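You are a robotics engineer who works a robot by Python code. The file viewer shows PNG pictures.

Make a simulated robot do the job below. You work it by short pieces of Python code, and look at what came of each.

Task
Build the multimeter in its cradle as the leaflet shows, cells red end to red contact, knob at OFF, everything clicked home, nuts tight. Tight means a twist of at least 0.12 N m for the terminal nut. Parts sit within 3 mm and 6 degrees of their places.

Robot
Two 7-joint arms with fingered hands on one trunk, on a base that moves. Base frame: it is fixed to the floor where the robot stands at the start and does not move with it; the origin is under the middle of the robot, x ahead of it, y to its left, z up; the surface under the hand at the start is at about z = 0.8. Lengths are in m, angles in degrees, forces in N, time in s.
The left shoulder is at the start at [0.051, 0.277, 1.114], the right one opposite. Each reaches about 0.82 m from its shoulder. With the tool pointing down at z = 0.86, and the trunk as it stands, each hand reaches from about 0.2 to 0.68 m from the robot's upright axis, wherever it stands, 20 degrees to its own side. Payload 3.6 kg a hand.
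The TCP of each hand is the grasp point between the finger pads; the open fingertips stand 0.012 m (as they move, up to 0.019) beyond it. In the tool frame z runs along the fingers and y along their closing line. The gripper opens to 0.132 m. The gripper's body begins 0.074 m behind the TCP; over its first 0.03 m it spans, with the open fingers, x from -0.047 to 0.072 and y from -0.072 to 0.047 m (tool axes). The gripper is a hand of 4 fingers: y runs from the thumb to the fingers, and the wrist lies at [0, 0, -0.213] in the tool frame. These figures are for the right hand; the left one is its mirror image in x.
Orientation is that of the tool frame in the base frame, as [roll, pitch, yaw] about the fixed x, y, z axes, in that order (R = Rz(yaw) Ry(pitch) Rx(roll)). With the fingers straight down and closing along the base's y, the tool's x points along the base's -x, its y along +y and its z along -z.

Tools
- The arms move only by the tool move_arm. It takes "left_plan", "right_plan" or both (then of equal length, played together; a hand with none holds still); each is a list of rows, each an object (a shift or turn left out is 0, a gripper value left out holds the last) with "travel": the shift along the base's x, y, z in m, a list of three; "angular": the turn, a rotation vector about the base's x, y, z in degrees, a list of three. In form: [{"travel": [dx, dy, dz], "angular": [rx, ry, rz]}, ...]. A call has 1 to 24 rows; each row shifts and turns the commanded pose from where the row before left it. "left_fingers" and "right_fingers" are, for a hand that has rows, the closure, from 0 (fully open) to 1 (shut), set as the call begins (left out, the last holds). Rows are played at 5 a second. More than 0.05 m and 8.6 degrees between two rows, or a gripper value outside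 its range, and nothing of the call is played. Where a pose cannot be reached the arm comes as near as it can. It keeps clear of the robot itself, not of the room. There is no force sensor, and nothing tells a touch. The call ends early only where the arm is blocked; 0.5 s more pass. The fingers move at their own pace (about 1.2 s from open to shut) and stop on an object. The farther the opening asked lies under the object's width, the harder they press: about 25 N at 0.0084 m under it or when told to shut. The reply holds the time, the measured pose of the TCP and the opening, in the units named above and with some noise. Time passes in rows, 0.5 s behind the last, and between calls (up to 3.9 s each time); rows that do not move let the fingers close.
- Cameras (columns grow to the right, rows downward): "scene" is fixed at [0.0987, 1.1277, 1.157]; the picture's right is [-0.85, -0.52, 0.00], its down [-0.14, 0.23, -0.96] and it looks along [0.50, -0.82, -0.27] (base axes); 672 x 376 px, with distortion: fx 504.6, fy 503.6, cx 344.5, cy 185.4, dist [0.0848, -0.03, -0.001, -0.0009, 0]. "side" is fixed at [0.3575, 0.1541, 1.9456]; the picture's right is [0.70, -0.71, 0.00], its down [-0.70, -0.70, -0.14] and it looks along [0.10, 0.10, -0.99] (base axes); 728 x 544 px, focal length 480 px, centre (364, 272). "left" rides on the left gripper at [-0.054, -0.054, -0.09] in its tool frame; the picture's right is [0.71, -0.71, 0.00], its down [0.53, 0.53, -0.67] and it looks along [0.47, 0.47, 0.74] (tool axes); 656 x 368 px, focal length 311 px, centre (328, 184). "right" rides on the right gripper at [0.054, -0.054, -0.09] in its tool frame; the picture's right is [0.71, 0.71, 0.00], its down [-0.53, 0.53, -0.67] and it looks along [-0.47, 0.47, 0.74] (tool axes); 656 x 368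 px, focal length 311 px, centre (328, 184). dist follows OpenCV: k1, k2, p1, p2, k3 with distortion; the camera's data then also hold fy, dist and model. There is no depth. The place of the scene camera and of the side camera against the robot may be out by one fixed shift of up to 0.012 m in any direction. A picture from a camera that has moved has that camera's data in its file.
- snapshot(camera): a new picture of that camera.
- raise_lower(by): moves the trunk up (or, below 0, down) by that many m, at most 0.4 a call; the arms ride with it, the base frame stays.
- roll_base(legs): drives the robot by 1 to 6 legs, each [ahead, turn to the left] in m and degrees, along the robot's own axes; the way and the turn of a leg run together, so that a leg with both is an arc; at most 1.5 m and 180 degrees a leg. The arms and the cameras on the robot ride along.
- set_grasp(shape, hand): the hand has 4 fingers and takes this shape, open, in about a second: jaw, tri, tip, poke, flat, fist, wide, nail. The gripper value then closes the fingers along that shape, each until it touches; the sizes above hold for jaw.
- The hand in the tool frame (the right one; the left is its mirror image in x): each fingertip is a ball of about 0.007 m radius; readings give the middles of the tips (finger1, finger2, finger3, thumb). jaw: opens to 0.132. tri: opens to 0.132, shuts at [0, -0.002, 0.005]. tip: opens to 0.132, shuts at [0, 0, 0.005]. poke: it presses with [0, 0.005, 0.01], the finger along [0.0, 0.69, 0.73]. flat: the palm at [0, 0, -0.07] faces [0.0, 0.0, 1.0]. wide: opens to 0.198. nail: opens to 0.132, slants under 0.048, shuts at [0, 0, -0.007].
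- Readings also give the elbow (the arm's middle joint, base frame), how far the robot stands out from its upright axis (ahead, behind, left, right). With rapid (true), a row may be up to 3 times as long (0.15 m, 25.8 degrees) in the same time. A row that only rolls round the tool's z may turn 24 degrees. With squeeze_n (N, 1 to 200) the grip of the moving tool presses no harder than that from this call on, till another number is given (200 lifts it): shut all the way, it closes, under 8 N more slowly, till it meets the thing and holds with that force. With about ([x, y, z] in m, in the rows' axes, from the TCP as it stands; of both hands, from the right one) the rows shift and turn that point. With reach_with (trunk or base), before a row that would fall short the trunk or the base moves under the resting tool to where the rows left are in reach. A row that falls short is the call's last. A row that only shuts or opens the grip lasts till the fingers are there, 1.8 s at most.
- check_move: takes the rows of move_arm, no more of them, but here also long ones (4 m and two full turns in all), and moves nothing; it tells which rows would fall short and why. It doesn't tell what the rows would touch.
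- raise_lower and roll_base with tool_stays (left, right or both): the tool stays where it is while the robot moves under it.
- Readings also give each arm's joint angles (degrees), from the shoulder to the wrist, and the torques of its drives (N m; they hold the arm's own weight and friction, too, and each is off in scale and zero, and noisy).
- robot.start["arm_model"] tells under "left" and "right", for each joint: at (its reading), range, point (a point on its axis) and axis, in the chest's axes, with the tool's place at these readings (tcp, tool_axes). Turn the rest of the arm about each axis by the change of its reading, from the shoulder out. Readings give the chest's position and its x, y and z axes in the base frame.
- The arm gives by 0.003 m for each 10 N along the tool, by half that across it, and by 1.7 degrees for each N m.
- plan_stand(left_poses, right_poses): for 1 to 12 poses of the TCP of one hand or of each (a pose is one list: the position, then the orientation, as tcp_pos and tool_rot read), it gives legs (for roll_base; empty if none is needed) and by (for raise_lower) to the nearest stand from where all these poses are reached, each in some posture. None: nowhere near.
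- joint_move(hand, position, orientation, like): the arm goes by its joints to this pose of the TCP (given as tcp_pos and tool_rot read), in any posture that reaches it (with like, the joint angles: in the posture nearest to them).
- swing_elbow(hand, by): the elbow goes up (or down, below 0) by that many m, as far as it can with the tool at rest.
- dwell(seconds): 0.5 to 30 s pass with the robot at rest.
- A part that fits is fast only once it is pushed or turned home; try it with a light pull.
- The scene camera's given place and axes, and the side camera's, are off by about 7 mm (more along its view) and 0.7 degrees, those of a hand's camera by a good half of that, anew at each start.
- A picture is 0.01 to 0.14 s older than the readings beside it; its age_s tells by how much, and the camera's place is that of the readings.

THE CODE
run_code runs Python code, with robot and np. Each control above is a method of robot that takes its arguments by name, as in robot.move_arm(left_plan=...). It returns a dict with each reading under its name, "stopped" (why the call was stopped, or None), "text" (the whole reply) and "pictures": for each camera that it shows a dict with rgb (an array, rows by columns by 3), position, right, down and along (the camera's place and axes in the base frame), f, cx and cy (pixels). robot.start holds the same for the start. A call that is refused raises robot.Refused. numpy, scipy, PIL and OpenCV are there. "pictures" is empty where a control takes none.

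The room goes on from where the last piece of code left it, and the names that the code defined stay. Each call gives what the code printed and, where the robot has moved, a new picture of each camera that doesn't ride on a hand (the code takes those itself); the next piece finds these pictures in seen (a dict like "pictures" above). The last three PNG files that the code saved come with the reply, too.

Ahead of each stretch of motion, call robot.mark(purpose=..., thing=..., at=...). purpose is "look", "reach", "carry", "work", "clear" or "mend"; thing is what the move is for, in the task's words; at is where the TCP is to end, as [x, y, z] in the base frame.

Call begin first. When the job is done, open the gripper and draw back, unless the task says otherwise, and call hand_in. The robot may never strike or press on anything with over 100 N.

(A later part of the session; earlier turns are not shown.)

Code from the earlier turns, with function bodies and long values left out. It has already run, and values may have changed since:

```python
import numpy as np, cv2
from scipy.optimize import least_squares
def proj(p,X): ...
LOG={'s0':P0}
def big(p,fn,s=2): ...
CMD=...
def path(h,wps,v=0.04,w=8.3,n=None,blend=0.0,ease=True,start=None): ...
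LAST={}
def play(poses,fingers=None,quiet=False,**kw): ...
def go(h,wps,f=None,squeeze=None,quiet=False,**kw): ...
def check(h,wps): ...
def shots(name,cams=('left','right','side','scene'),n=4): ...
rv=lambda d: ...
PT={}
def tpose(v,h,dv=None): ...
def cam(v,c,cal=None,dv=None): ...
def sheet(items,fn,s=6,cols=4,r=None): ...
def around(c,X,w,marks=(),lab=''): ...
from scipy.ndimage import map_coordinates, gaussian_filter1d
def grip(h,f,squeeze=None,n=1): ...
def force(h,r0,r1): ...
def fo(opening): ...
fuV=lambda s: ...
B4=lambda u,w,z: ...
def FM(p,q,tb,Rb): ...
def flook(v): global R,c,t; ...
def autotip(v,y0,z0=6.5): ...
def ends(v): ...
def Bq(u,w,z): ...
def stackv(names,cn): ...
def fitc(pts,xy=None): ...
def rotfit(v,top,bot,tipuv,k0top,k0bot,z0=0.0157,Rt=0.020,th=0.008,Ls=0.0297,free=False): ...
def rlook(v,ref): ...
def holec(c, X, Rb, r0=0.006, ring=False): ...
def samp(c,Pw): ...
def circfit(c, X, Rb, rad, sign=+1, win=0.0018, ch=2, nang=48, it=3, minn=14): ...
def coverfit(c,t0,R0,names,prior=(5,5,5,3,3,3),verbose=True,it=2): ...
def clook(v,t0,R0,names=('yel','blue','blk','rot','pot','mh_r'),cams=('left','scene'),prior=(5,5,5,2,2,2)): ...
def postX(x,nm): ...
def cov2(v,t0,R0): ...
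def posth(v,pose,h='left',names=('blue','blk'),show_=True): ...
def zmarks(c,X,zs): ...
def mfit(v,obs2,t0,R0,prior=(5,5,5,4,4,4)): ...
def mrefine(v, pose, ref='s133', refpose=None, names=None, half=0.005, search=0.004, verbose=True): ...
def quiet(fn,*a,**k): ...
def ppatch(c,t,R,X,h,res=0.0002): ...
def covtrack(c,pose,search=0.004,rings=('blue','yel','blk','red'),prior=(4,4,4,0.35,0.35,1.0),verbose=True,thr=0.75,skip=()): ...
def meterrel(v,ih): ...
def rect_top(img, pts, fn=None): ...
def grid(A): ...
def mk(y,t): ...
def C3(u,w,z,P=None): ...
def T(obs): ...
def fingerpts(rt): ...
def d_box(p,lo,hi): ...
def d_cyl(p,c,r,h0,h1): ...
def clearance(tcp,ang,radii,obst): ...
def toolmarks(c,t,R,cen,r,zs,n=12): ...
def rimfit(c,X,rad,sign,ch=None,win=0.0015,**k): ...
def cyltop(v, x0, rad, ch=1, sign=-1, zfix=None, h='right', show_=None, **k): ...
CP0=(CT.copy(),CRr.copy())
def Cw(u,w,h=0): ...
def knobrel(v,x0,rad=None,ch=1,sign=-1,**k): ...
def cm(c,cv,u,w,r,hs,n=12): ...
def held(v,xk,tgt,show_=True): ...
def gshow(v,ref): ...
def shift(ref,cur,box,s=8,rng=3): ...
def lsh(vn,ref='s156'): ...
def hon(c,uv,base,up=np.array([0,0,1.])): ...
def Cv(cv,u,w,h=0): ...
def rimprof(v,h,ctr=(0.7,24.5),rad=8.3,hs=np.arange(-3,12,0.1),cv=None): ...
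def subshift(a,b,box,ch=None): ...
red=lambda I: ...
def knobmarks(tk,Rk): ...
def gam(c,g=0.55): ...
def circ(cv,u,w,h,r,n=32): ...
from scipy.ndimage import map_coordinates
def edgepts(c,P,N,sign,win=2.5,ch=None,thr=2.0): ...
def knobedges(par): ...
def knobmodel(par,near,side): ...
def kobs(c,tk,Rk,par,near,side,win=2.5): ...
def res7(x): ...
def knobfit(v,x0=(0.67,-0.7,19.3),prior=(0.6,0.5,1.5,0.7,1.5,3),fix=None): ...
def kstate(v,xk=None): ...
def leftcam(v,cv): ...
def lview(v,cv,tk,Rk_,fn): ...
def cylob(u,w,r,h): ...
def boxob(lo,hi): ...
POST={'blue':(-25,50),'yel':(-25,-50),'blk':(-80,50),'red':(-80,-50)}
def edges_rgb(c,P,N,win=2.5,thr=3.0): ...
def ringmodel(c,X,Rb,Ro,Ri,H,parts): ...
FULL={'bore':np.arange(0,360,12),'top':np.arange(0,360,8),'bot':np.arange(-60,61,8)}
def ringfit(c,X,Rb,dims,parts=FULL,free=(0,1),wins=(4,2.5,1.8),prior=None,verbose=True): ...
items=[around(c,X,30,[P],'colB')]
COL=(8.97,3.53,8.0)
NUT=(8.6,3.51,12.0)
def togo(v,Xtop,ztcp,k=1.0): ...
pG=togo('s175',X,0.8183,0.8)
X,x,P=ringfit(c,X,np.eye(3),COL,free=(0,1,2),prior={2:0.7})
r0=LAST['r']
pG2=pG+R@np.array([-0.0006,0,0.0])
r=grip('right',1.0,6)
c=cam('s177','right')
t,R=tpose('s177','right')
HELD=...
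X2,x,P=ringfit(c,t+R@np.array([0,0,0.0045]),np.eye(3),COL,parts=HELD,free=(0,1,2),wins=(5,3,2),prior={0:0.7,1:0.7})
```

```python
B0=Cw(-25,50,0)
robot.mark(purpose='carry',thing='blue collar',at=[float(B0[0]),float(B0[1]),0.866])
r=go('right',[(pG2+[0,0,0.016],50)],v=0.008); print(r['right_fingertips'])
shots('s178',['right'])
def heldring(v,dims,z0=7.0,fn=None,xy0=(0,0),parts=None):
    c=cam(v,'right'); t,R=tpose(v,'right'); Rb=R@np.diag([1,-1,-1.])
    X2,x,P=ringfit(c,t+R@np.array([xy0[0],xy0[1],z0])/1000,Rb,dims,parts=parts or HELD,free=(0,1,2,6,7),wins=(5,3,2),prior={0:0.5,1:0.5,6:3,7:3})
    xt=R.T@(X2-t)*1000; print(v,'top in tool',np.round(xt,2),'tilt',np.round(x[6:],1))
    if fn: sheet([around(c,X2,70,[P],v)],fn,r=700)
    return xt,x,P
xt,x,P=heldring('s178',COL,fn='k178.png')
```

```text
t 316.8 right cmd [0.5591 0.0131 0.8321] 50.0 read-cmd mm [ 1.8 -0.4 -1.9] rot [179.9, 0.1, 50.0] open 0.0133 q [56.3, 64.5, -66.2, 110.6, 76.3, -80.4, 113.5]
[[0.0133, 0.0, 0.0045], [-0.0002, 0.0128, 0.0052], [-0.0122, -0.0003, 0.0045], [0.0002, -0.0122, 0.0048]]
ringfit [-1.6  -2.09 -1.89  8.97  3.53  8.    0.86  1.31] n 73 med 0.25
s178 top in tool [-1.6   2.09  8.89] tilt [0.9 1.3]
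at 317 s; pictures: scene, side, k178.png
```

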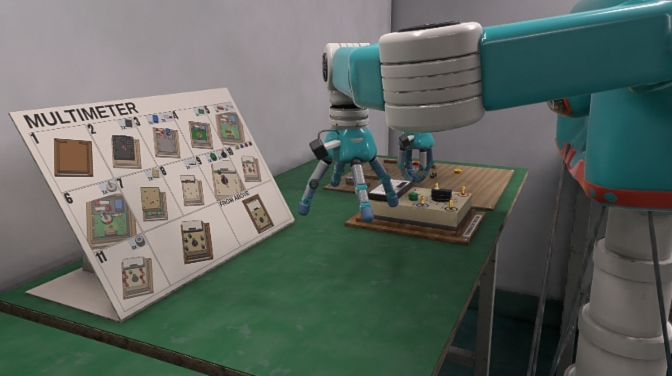

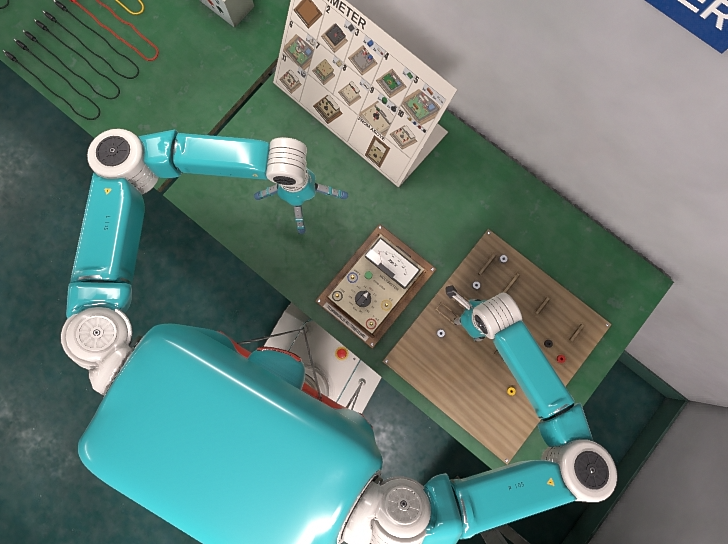

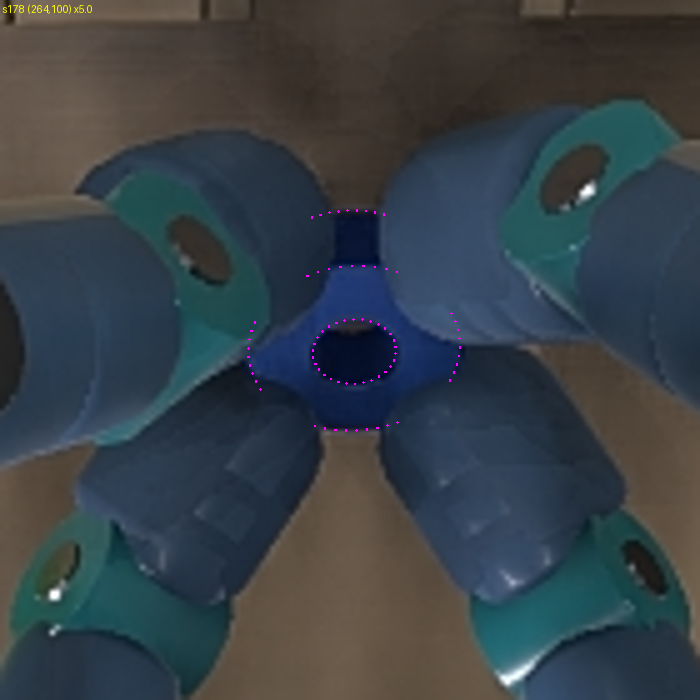

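```python
def postcmd(n_,z,tc=(0.0012,-0.0019)):
    X=Cw(*POST[n_],0); return np.array([X[0]+0.0003-tc[0],X[1]+0.0004-tc[1],z])
pV=postcmd('blue',0.8905); p=CMD['right'][0]
wps=[(np.array([0.552,0.03,0.875]),54),(np.array([0.51,0.13,0.905]),72),(pV+[0,0,0.013],102),(pV,102)]
print(check('right',wps))
r=go('right',wps,blend=0.02); print(r['right_fingertips'])
shots('s179',['right','left'])
xt,x,P=heldring('s179',COL)
big(cam('s179','right'),'a179.png',2)
sheet([(cam('s179','left'),(240,280,340,368),[],'l')],'l179.png',s=8)
```

```text
every row is in reach
t 319.3 right cmd [0.4304 0.278  0.8905] 102.0 read-cmd mm [ 1.7  0.9 -2.1] rot [179.9, 0.0, 102.1] open 0.0132 q [78.4, 21.9, -72.5, 101.5, 78.6, -91.1, 97.3]
[[0.0133, 0.0, 0.0045], [-0.0002, 0.0128, 0.0052], [-0.0122, -0.0003, 0.0045], [0.0002, -0.0122, 0.0048]]
ringfit [-0.83 -1.4  -0.45  8.97  3.53  8.    1.78  0.65] n 71 med 0.21
s179 top in tool [-0.83  1.4   7.45] tilt [1.8 0.6]
at 319 s; pictures: scene, side, a179.png, l179.png
```

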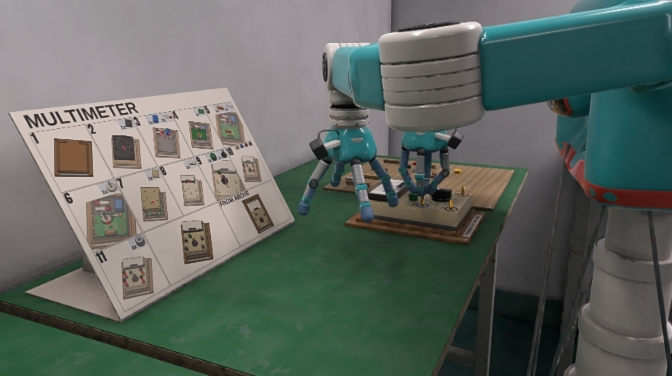

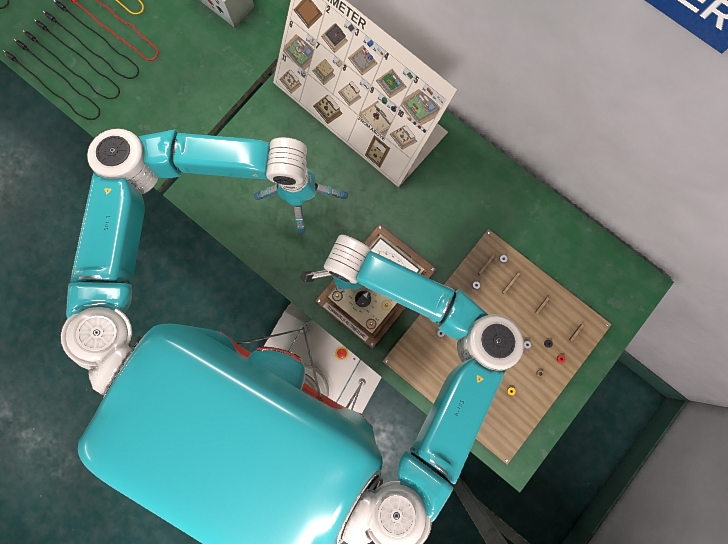

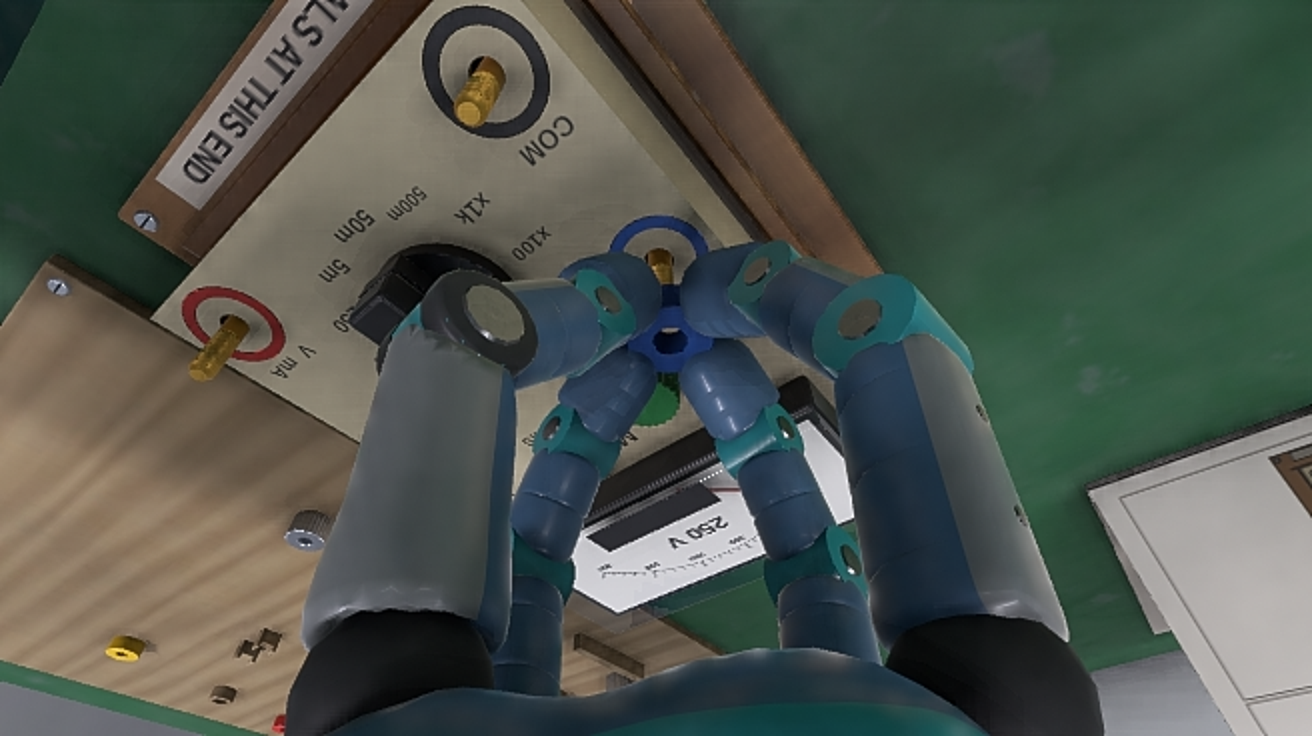

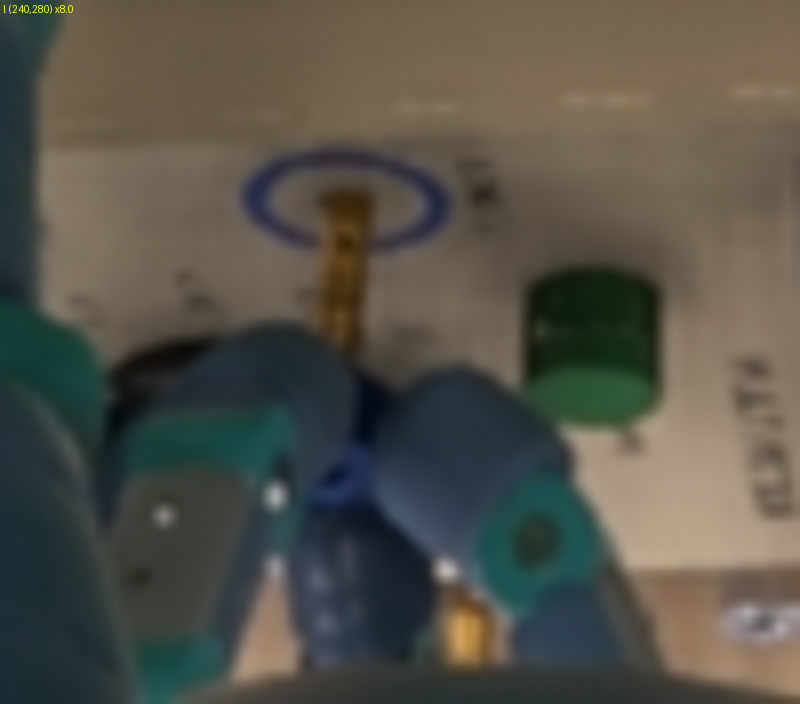

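```python
def postfit(c,cv,uw,hs=np.arange(6,17.1,1.0),tip=True,H=19.0):
    x=np.array([uw[0],uw[1],2.9])
    d=cv[1].T@(c['position']-cv[0])*1000; a0=np.arctan2(d[1]-uw[1],d[0]-uw[0])
    def pts(x):
        P=[];N=[]
        for s in (-1,1):
            a=a0+s*np.arccos(x[2]/np.hypot(d[0]-uw[0],d[1]-uw[1]))
            for h in hs: P.append(Cv(cv,x[0]+x[2]*np.cos(a),x[1]+x[2]*np.sin(a),h)); N.append(cv[1][:,2])
        if tip:
            for a in a0+np.radians(np.arange(130,231,12.5)):
                P.append(Cv(cv,x[0]+2.1*np.cos(a),x[1]+2.1*np.sin(a),H)); N.append(cv[1]@[-np.sin(a),np.cos(a),0])
        return np.array(P),np.array(N)
    for win in (4,2.5,1.8):
        P,N=pts(x); o=edges_rgb(c,P,N,win); I=[i for i,_,_ in o]; U=np.array([u for _,u,_ in o]); Nn=np.array([n for _,_,n in o])
        f=least_squares(lambda y:np.r_[((proj(c,pts(y)[0][I])-U)*Nn).sum(1)/0.3,(y[:2]-uw)/1.0,(y[2]-2.9)/0.1],x,loss='cauchy'); x=f.x
    return x,pts(x)[0]
c=cam('s179','right'); t,R=tpose('s179','right'); cv=covtrack(c,CP0)
items=[]
for n_ in ('blk','red'):
    x,P=postfit(c,cv,np.array(POST[n_],float)); print(n_,np.round(x,2)); items.append(around(c,Cv(cv,*POST[n_],9),28,[P,circ(cv,*POST[n_],0,4,24)],n_))
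def onray(v,xt,z):
    c=cam(v,'right'); t,R=tpose(v,'right'); cp_=R.T@(c['position']-t)*1000; return cp_+(xt-cp_)*(z-cp_[2])/(xt[2]-cp_[2])
xh=onray('s179',xt,6.4); print('in hand',np.round(xh,2))
print('collar bottom in cover',np.round(cv[1].T@(t+R@(xh+[0,0,8])/1000-cv[0])*1000,2))
items.append(around(c,Cv(cv,-25,50,12),35,[circ(cv,-25,50,0,3,16),circ(cv,-25,50,8,3,16)],'blue'))
sheet(items,'k179.png',r=550,cols=3)
```

```text
cover feats ['x100', 'x1k', '500m', '5m', '50m', 'COM', 'blk', 'red'] rms 0.27 d [-0.03  0.5  -0.18] [ 0.01 -0.04  5.87]
blk [-79.25  49.05   2.96]
red [-79.53 -49.58   2.93]
in hand [-0.24  0.76  6.4 ]
collar bottom in cover [-24.23  52.05  23.42]
at 319 s; pictures: k179.png
```

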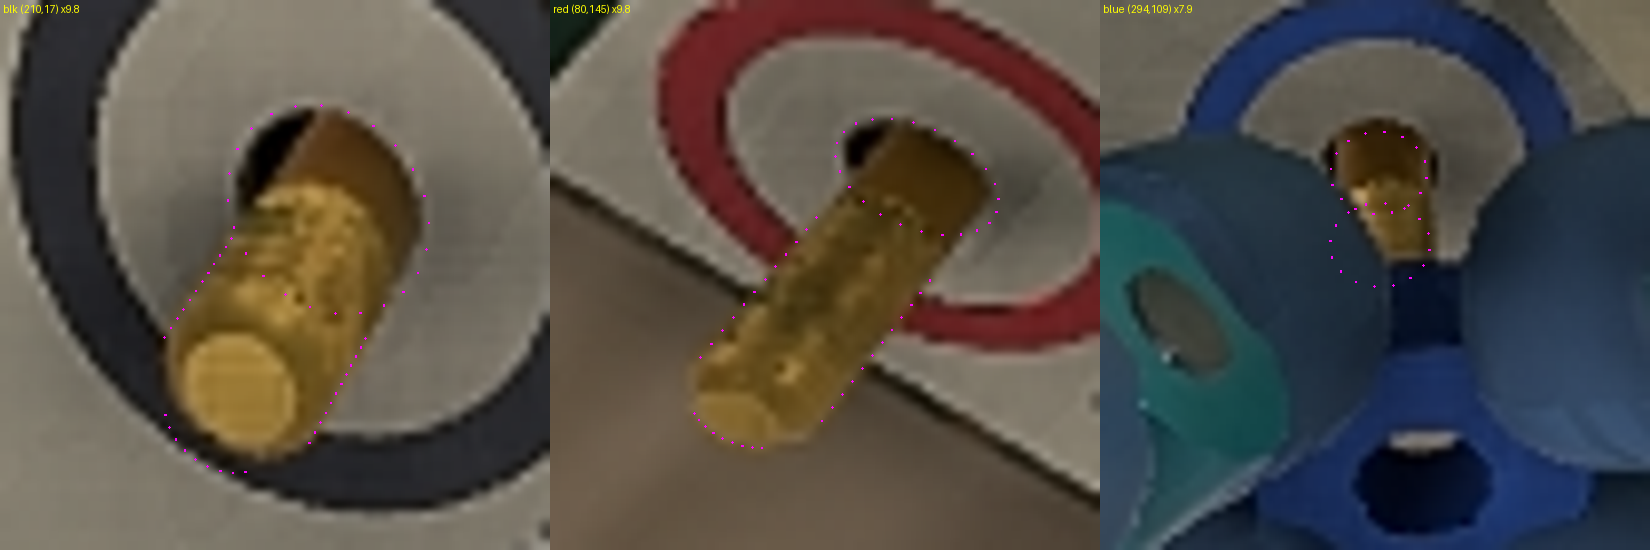

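```python
PO={'blue':np.array([-25.1,50.45]),'blk':np.array([-79.9,50.4]),'red':np.array([-79.5,-49.6]),'yel':np.array([-24.6,-49.6])}
def hstate(v,xb,n_):
    c=cam(v,'right'); t,R=tpose(v,'right'); cv=covtrack(c,CP0,verbose=False)
    b=cv[1].T@(t+R@np.asarray(xb)/1000-cv[0])*1000; e=b[:2]-PO[n_]
    print(v,'bottom in cover',np.round(b,2),'error',np.round(e,2),'TCP h',round((cv[1].T@(t-cv[0]))[2]*1000,2),'cover d',np.round((cv[0]-CP0[0])*1000,1))
    return cv,b,-cv[1]@np.r_[e,0]/1000
xb=xh+[0,0,8]; cv,b,d=hstate('s179',xb,'blue')
p1=CMD['right'][0]+0.7*d+[0,0,-0.003]
r=go('right',[(p1,102)],n=2); shots('s180',['right','left']); cv,b,d=hstate('s180',xb,'blue')
```

```text
s179 bottom in cover [-24.23  52.05  23.42] error [0.87 1.6 ] TCP h 37.82 cover d [-0.   0.5 -0.2]
t 320.0 right cmd [0.4299 0.2768 0.8875] 102.0 read-cmd mm [ 1.7 -0.6 -1.6] rot [179.9, 0.1, 102.0] open 0.0132 q [78.0, 22.2, -72.7, 101.8, 78.4, -91.0, 97.3]
s180 bottom in cover [-24.33  49.53  20.79] error [ 0.77 -0.92] TCP h 35.19 cover d [-0.2  1.2  0.7]
at 320 s; pictures: scene, side
```

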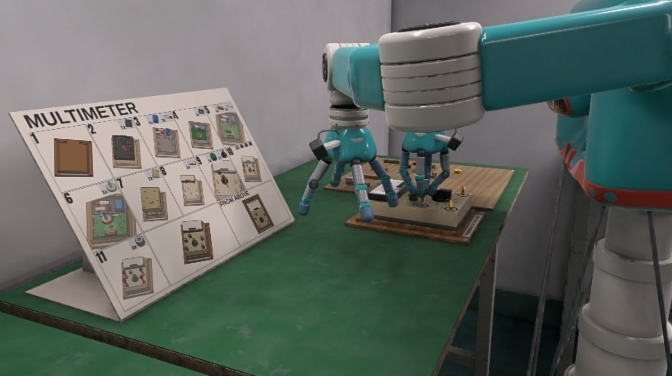

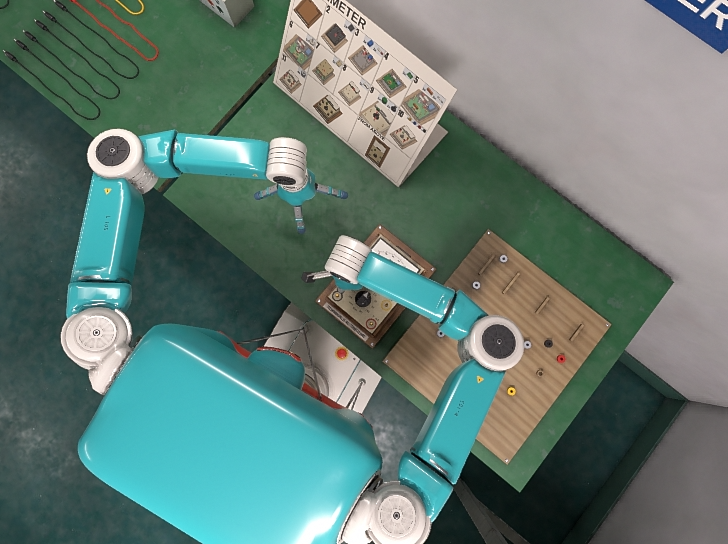

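```python
r0=LAST['r']; p1=CMD['right'][0]+0.55*d
r=go('right',[(p1+[0,0,-0.0007],102),(p1+[0,0,-0.007],102)],v=0.003); print(force('right',r0,r)[:2])
shots('s181',['right','left']); xt,x,P=heldring('s181',COL); print(onray('s181',xt,6.4)); cv,b,d=hstate('s181',xb,'blue')
c=cam('s181','right')
sheet([around(c,Cv(cv,-25,50,15),50,[P],'r'),(cam('s181','left'),(255,290,315,350),[],'l')],'k181.png',r=700,cols=2)
```

```text
t 320.9 right cmd [0.4295 0.2773 0.8805] 102.0 read-cmd mm [ 3.  -1.6 -1.7] rot [179.9, 0.1, 102.0] open 0.0133 q [77.5, 22.1, -73.2, 101.6, 77.7, -90.6, 97.2]
(np.float64(-0.3), array([ 0. , -1. ,  0.2]))
ringfit [-1.15 -1.71 -1.12  8.97  3.53  8.   -1.39 -0.18] n 72 med 0.22
s181 top in tool [-1.15  1.71  8.12] tilt [-1.4 -0.2]
[-0.1929  0.6674  6.4   ]
s181 bottom in cover [-24.44  49.22  14.54] error [ 0.66 -1.23] TCP h 28.94 cover d [0.8 0.9 0.1]
at 321 s; pictures: scene, side, k181.png
```

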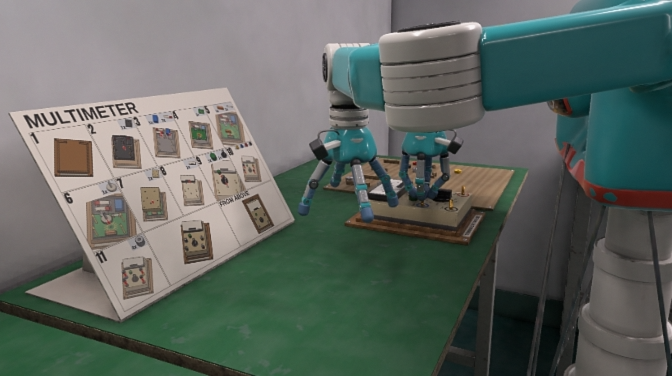

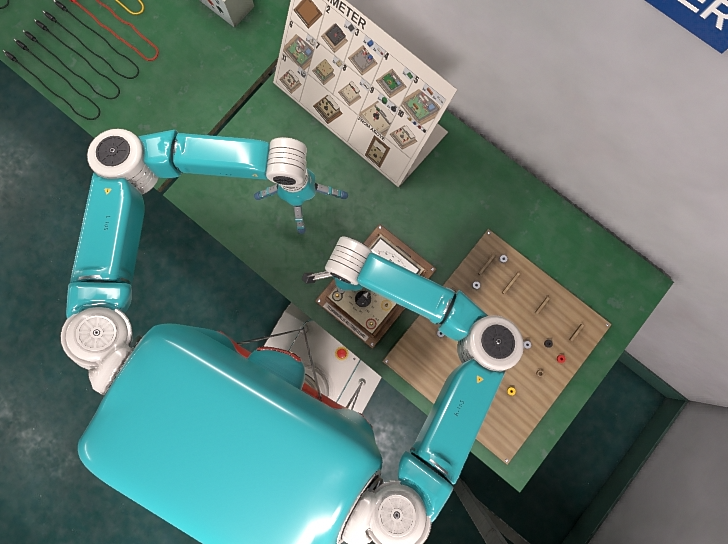

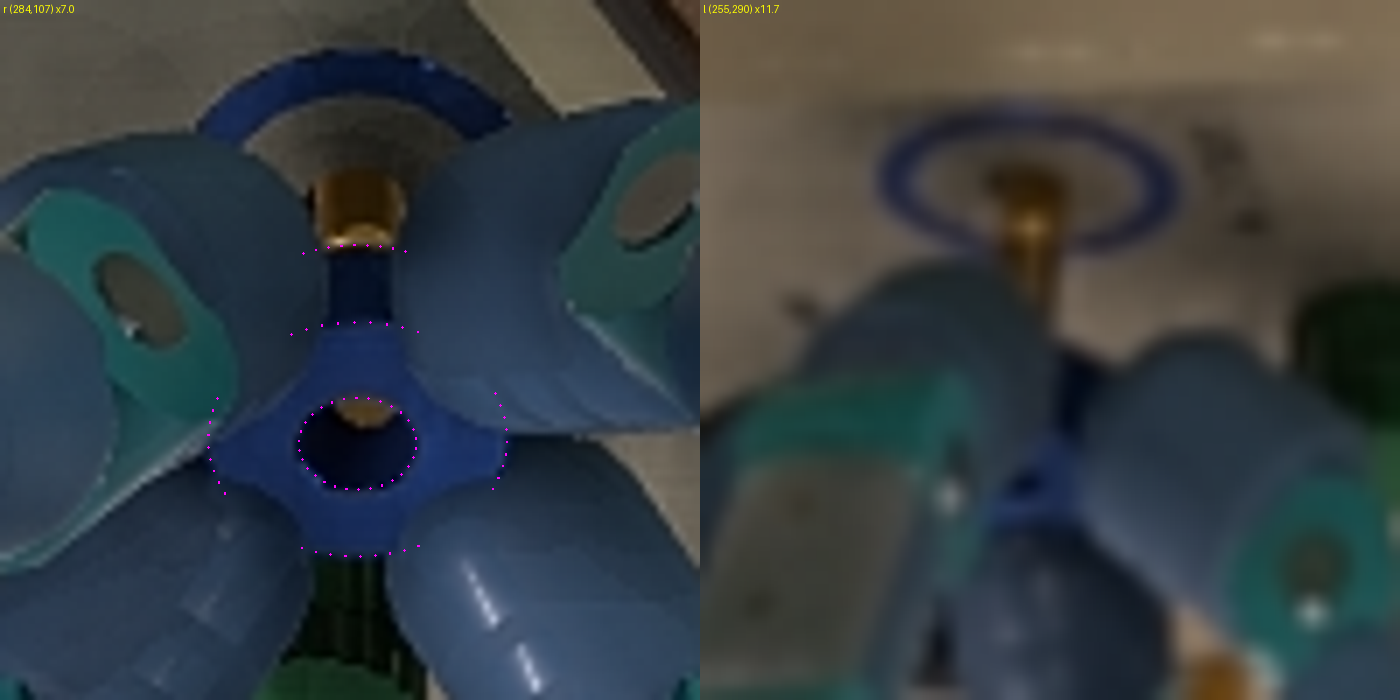

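```python
p1=CMD['right'][0]+[-0.0002,0.0004,-0.0138]
r=go('right',[(p1,102)],v=0.005); print(force('right',r0,r)[:2])
shots('s182',['right','left']); xt,x,P=heldring('s182',COL); print(onray('s182',xt,6.4)); cv,b,d=hstate('s182',xb,'blue')
robot.mark(purpose='clear',thing='blue collar',at=list(p1+[0,0,0.03]))
r=grip('right',fo(0.026))
shots('s183',['right','left']); c=cam('s183','right'); cv=covtrack(c,CP0)
X2,x,P2=ringfit(c,Cv(cv,*PO['blue'],8),cv[1],COL,parts={k:HELD[k] for k in('top','bot')},free=(0,1,2),prior={0:0.3,1:0.3})
sheet([around(cam('s182','right'),Cv(cv,-25,50,8),50,[P],'r'),around(c,Cv(cv,-25,50,8),50,[P2],'r')],'k183.png',r=700,cols=2)
```

```text
t 322.2 right cmd [0.4293 0.2777 0.8667] 102.0 read-cmd mm [ 1.2 -2.  -1. ] rot [179.9, 0.0, 102.0] open 0.0133 q [76.3, 21.5, -74.4, 100.8, 76.2, -89.5, 96.9]
(np.float64(2.1), array([ 0.5, -1.4,  2.8]))
ringfit [ 0.17 -1.56 -0.98  8.97  3.53  8.    9.14 -0.52] n 71 med 0.69
s182 top in tool [0.17 1.56 7.98] tilt [ 9.1 -0.5]
[1.0305 0.6065 6.4   ]
s182 bottom in cover [-25.    50.09   0.79] error [ 0.1  -0.36] TCP h 15.19 cover d [0.2 0.  0.8]
t 323.4 right cmd [0.4293 0.2777 0.8667] 102.0 read-cmd mm [ 1.8 -3.  -1.5] rot [179.9, 0.1, 102.0] open 0.0255 q [76.2, 21.5, -74.4, 100.8, 76.1, -89.5, 96.9]
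tips [[0.0186, -0.0001, 0.0052], [0.0002, 0.0198, 0.0045], [-0.0188, 0.0006, 0.0051], [0.0001, -0.0186, 0.0054]]
cover feats ['MU', 'LTI', '5m', '50m', 'COM', 'blue', 'blk', 'red'] rms 0.26 d [ 0.18 -0.04  0.56] [0.06 0.02 5.97]
ringfit [-0.26 -0.3  -0.06  8.97  3.53  8.    0.    0.  ] n 45 med 0.28
at 323 s; pictures: scene, side, k183.png
```

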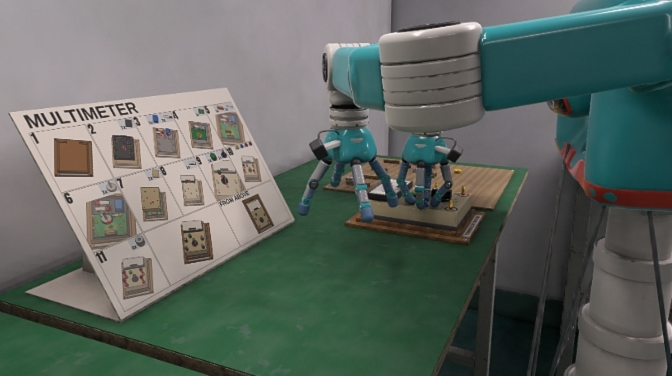

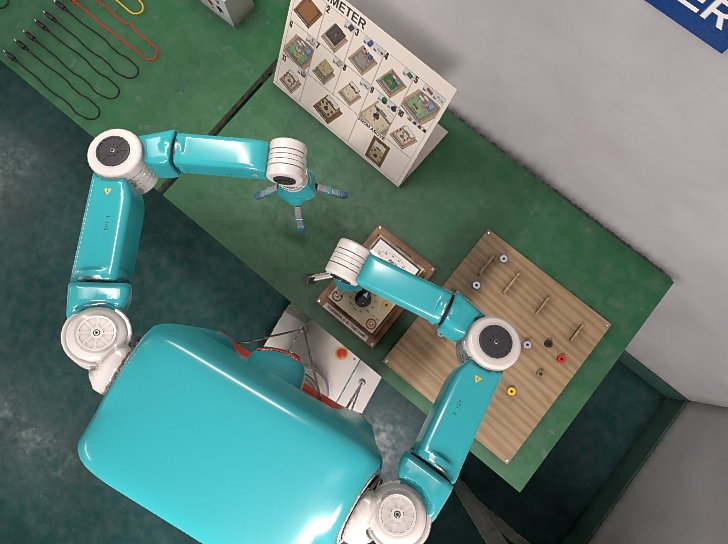

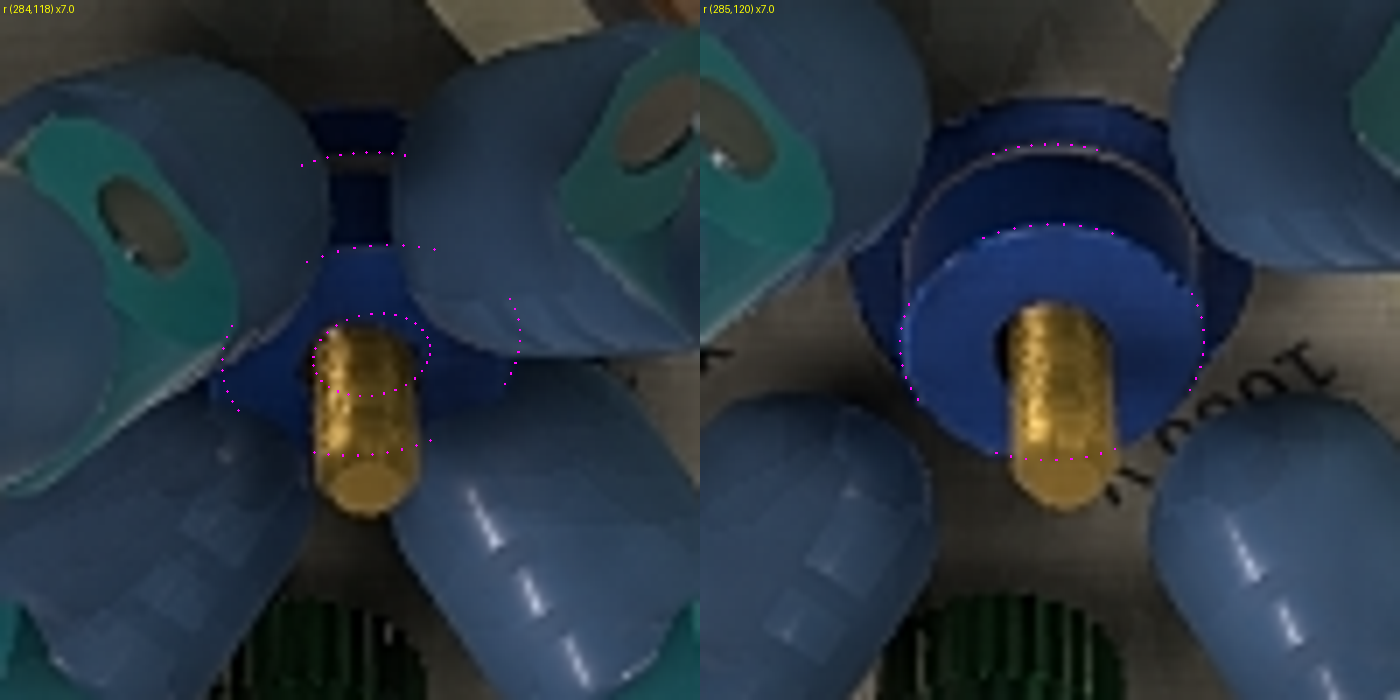

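```python
def totray(name,label,yaw,v,H=8.0,zh=0.842,f=None,rise=0.036):
    p=CMD['right'][0].copy(); y0=CMD['right'][2]
    pH=np.r_[PT[name][:2],zh]+[-0.0003,0.0018,0]; top=np.r_[p[:2],max(p[2]+rise,0.902)]
    # stay high until the case is passed
    s=np.clip((top[1]-0.115)/(top[1]-pH[1]),0.15,0.8); mid=top+(pH-top)*s; mid[2]=0.903
    wps=[(top,y0),(mid,y0+(yaw-y0)*s),(pH+[0,0,0.016],yaw+(y0-yaw)*0.03),(pH,yaw)]
    print(check('right',wps))
    robot.mark(purpose='reach',thing=label,at=[float(pH[0]),float(pH[1]),0.8186])
    r=go('right',wps,blend=0.018,f=f); shots(v)
    c=cam(v,'right'); t,R=tpose(v,'right'); print('true-cmd',np.round((t-CMD['right'][0])*1000,2))
    X,x,P=ringfit(c,np.r_[PT[name][:2],0.8038+H/1000],np.eye(3),COL if H<10 else NUT,wins=(6,3,2)); print(X,'in tool',np.round(R.T@(X-t)*1000,2))
    sheet([(c,(128,0,528,300),[proj(c,P)],v)],'k%s.png'%v,s=2.5)
    return X
X=totray('colY','yellow collar',60,'s184')
```

```text
every row is in reach
t 326.6 right cmd [ 0.509  -0.1648  0.842 ] 60.0 read-cmd mm [-0.2 -4.5  0.5] rot [-179.8, -0.2, 59.9] open 0.0254 q [42.8, 97.9, -67.0, 122.2, 84.2, -61.5, 84.0]
true-cmd [-0.12 -3.72  0.81]
ringfit [-0.2  -0.28  0.    8.97  3.53  8.    0.    0.  ] n 91 med 0.18
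[ 0.5091 -0.1669  0.8118] in tool [ 1.46 -0.49 31.01]
at 327 s; pictures: scene, side, ks184.png
```

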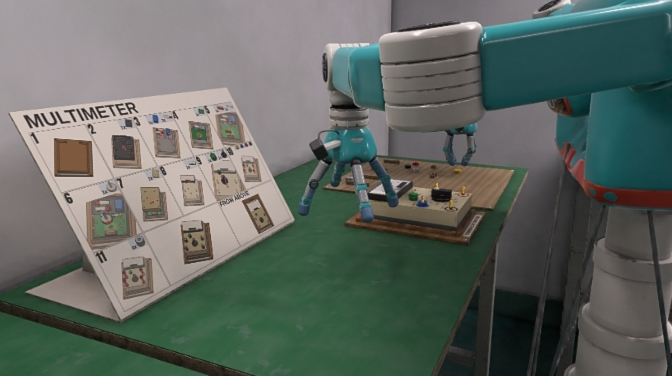

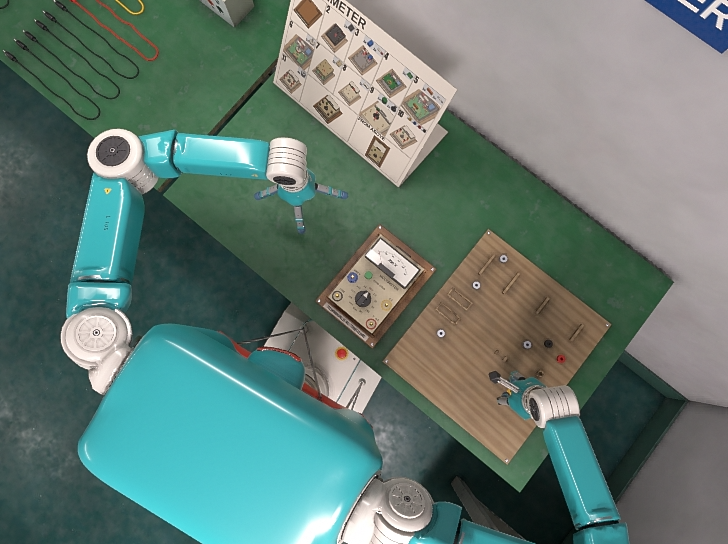

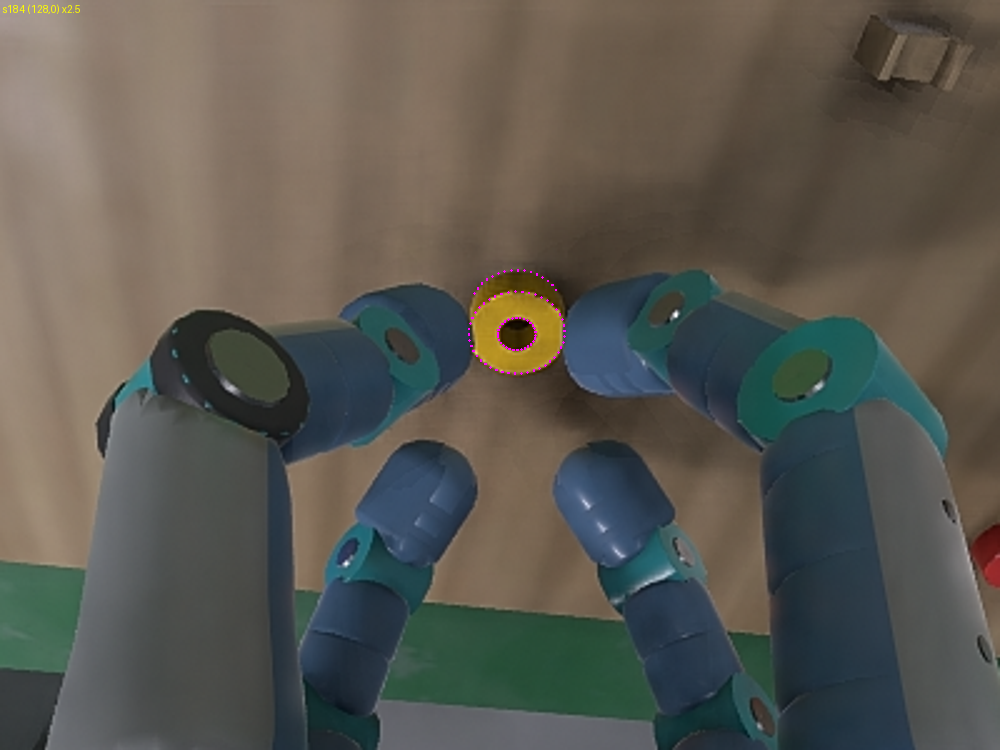

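```python
def pick(v,X,dims,v2,hT=13.8,sq=6,k=0.5,f=None):
    t,R=tpose(v,'right'); pc=LOG[v]['cmd']['right'][0]; yaw=CMD['right'][2]
    pG=togo(v,X,0.8038+hT/1000-0.7*(t[2]-pc[2]),k); r0=LAST['r']
    r=go('right',[(pG,yaw)],n=4,f=f); print(force('right',r0,r)[:2])
    shots(v2+'a',['right']); c=cam(v2+'a','right'); t,R=tpose(v2+'a','right')
    X1,x,P1=ringfit(c,X,np.eye(3),dims,free=(0,1),wins=(5,3,2)); e=R.T@(X1-t)*1000; print('before closing: top in tool',np.round(e,2))
    if np.hypot(*e[:2])>2.6: raise RuntimeError('off centre')
    r=grip('right',1.0,sq); shots(v2,['right']); xt,x,P=heldring(v2,dims,z0=e[2]-0.5)
    sheet([around(c,X1,60,[P1],'open'),around(cam(v2,'right'),X1,60,[P],'shut')],'k%s.png'%v2,r=600,cols=2)
    return e,xt
e,xt=pick('s184',X,COL,'s185',k=0.3)
```

```text
t 327.6 right cmd [ 0.5091 -0.1643  0.817 ] 60.0 read-cmd mm [ 0.1 -2.   1.7] rot [-180.0, -0.1, 59.9] open 0.026 q [41.0, 94.9, -68.1, 120.4, 80.6, -59.8, 85.3]
(np.float64(8.1), array([-0.5, -0.5,  8.7]))
ringfit [0.52 1.22 0.   8.97 3.53 8.   0.   0.  ] n 91 med 0.16
before closing: top in tool [0.03 0.14 6.81]
t 328.3 right cmd [ 0.5091 -0.1643  0.817 ] 60.0 read-cmd mm [ 0.9 -1.7  2.4] rot [-180.0, -0.2, 59.9] open 0.0129 q [41.0, 95.0, -68.0, 120.5, 80.8, -59.8, 85.3]
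tips [[0.0142, 0.0, 0.0058], [0.0, 0.0135, 0.0061], [-0.014, -0.0003, 0.005], [0.0002, -0.0133, 0.0064]]
ringfit [-0.83 -1.23 -1.7   8.97  3.53  8.    0.8  -0.46] n 75 med 0.14
s185 top in tool [-0.83  1.23  8.01] tilt [ 0.8 -0.5]
at 328 s; pictures: scene, side, ks185.png
```

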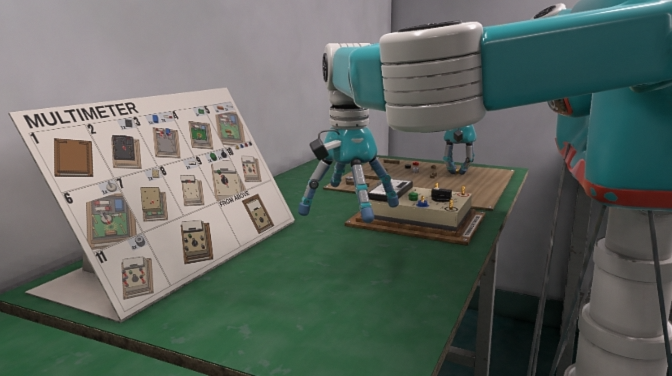

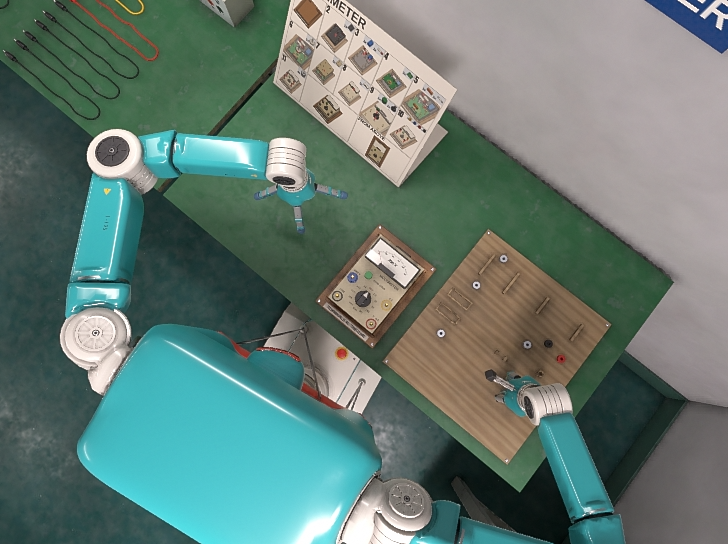

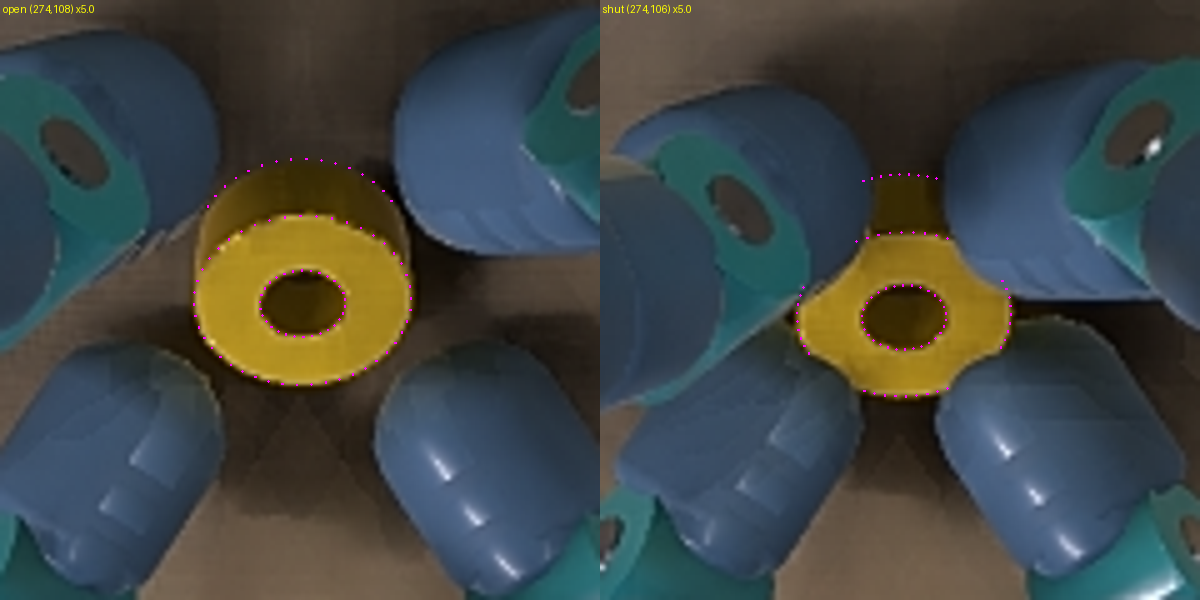

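```python
def topost(n_,label,yaw,v,dims,zh=0.8895,zend=0.866,z0=6.0,tc=(0.0016,-0.0020)):
    p=CMD['right'][0].copy(); y0=CMD['right'][2]
    X=Cw(*PO[n_],0); pV=np.array([X[0]+0.0002-tc[0],X[1]+0.0004-tc[1],zh]); top=np.r_[pV[:2],max(0.906,zh+0.016)]
    s=np.clip((0.10-p[1])/(top[1]-p[1]),0.2,0.75); mid=p+(top-p)*s; mid[2]=0.903
    up=p+[0,0,0.012]
    A=path('right',[(up,y0)],n=2,ease=False)
    B=path('right',[(up+[0,0,0.025],y0),(mid,y0+(yaw-y0)*s),(top,yaw),(top+[0,0,-0.005],yaw)],blend=0.025,start=A[-1])
    C=path('right',[(pV,yaw)],n=2,ease=False,start=B[-1])
    print(check('right',[(mid,y0+(yaw-y0)*s),(top,yaw),(pV,yaw)]),len(A+B+C))
    robot.mark(purpose='carry',thing=label,at=[float(pV[0]),float(pV[1]),zend])
    r=play({'right':A+B+C}); print(r['right_fingertips']); shots(v)
    xt,x,P=heldring(v,dims,z0=z0+1); xh=onray(v,xt,z0); print('in hand',np.round(xh,2))
    xb=xh+[0,0,dims[2]]; cv,b,d=hstate(v,xb,n_); c=cam(v,'right')
    sheet([(c,(0,0,656,368),[],v)],'a%s.png'%v,s=2)
    sheet([around(c,Cv(cv,*PO[n_],14),45,[P,circ(cv,*PO[n_],0,3,16)],v)],'k%s.png'%v,r=700)
    return xb,cv,b,d
xb,cv,b,d=topost('yel','yellow collar',60,'s186',COL)
```

```text
every row is in reach 15
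t 331.8 right cmd [0.4403 0.179  0.8895] 60.0 read-cmd mm [ 0.3 -1.5 -1.7] rot [-180.0, 0.0, 59.9] open 0.0137 q [70.9, 39.0, -69.6, 119.2, 77.9, -92.5, 138.4]
[[0.0122, 0.0003, 0.0045], [-0.0002, 0.0126, 0.0051], [-0.0132, 0.0, 0.0046], [0.0008, -0.012, 0.005]]
ringfit [-1.13 -1.53 -1.07  8.97  3.53  8.   -1.03 -1.51] n 73 med 0.33
s186 top in tool [-1.13  1.53  8.07] tilt [-1.  -1.5]
in hand [0.02 0.28 6.  ]
s186 bottom in cover [-25.2 -49.   23.8] error [-0.6  0.6] TCP h 37.8 cover d [-0.1  0.2 -0.2]
at 332 s; pictures: scene, side, as186.png, ks186.png
```

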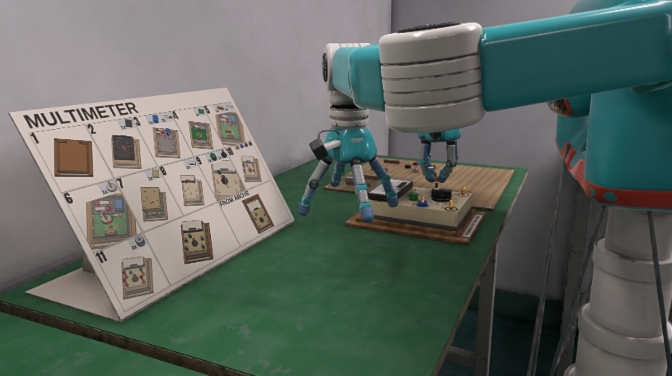

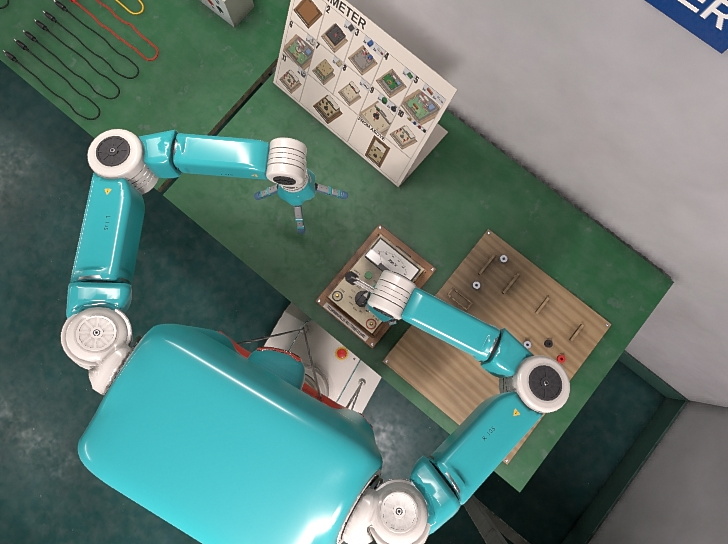

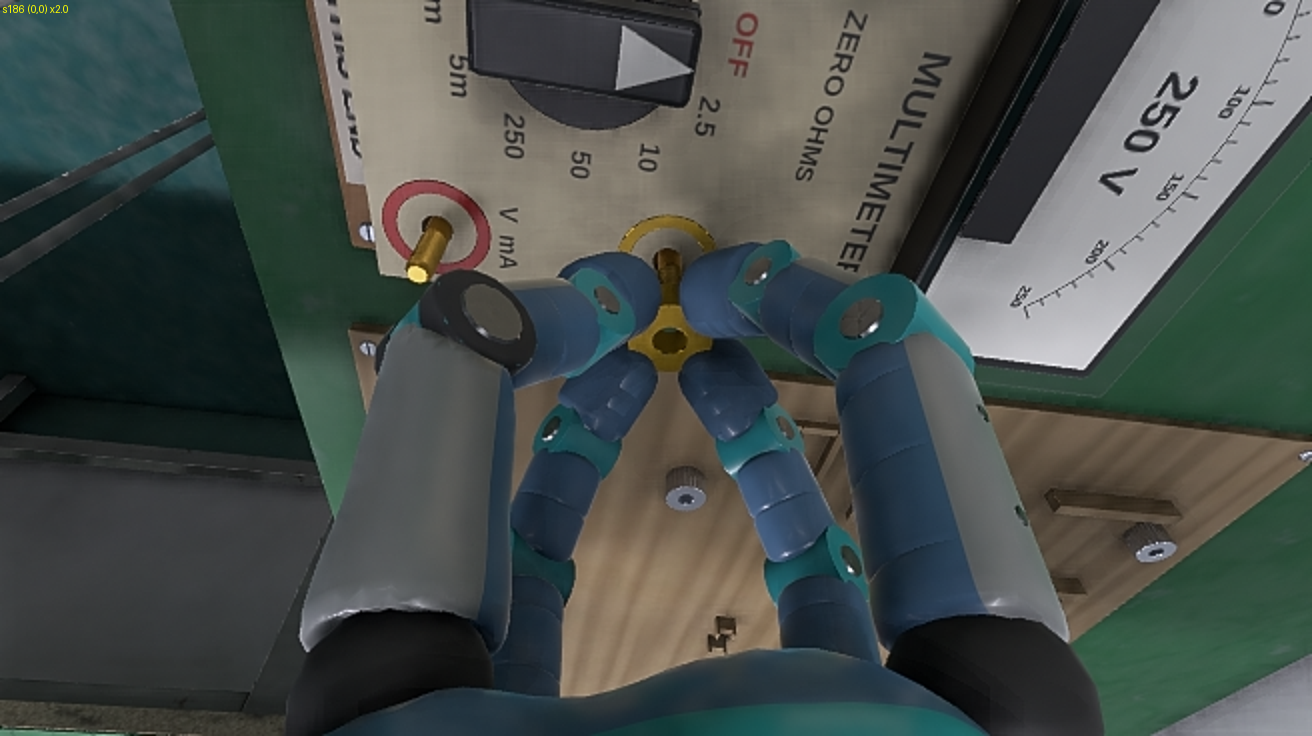

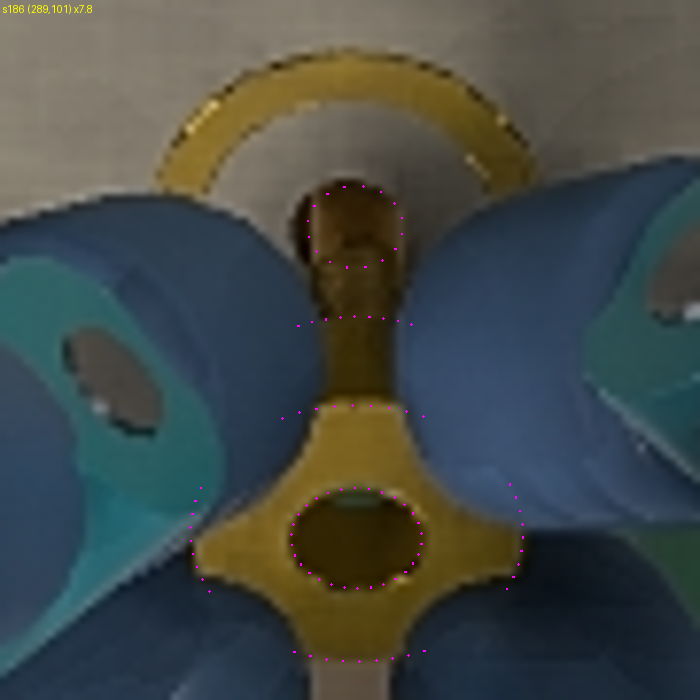

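```python
def slide(n_,label,v0,d,b,xb,v,k=0.6):
    yaw=CMD['right'][2]; r0=LAST['r']; hT=b[2]+xb[2]
    p1=CMD['right'][0]+k*d; dz=-(hT-15.6)/1000
    A=path('right',[(p1+[0,0,-0.002],yaw),(p1+[0,0,-0.008],yaw)],n=3,ease=False)
    B=path('right',[(p1+[0,0,dz],yaw)],n=3,start=A[-1])
    r=play({'right':A+B}); F=force('right',r0,r); print(F[:2])
    shots(v+'a',['right']); cv,b,d=hstate(v+'a',xb,n_)
    sheet([around(cam(v+'a','right'),Cv(cv,*PO[n_],8),50,[],'held')],'k%sa.png'%v,r=600)
    return F
def letgo(n_,label,v):
    robot.mark(purpose='clear',thing=label,at=list(CMD['right'][0]+[0,0,0.036]))
    r=grip('right',fo(0.027)); shots(v,['right']); c=cam(v,'right'); cv=covtrack(c,CP0)
    X2,x,P2=ringfit(c,Cv(cv,*PO[n_],8),cv[1],COL,parts={'top':np.arange(-130,131,8),'bot':np.arange(-50,51,8)},free=(0,1,2),wins=(2.5,2,1.5),prior={0:0.3,1:0.3})
    sheet([around(c,Cv(cv,*PO[n_],8),50,[P2],'free')],'k%s.png'%v,r=600)
F=slide('yel','yellow collar','s186',d,b,xb,'s187')
```

```text
t 333.3 right cmd [0.4407 0.1787 0.8673] 60.0 read-cmd mm [ 1.2 -1.6 -1.2] rot [-179.9, 0.0, 59.9] open 0.0137 q [68.8, 38.4, -71.5, 118.1, 74.8, -90.8, 137.6]
(np.float64(2.3), array([1.3, 1.6, 0.7]))
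s187a bottom in cover [-25.02 -49.44   1.42] error [-0.42  0.16] TCP h 15.42 cover d [-0.2  0.7  0.8]
at 333 s; pictures: scene, side, ks187a.png
```

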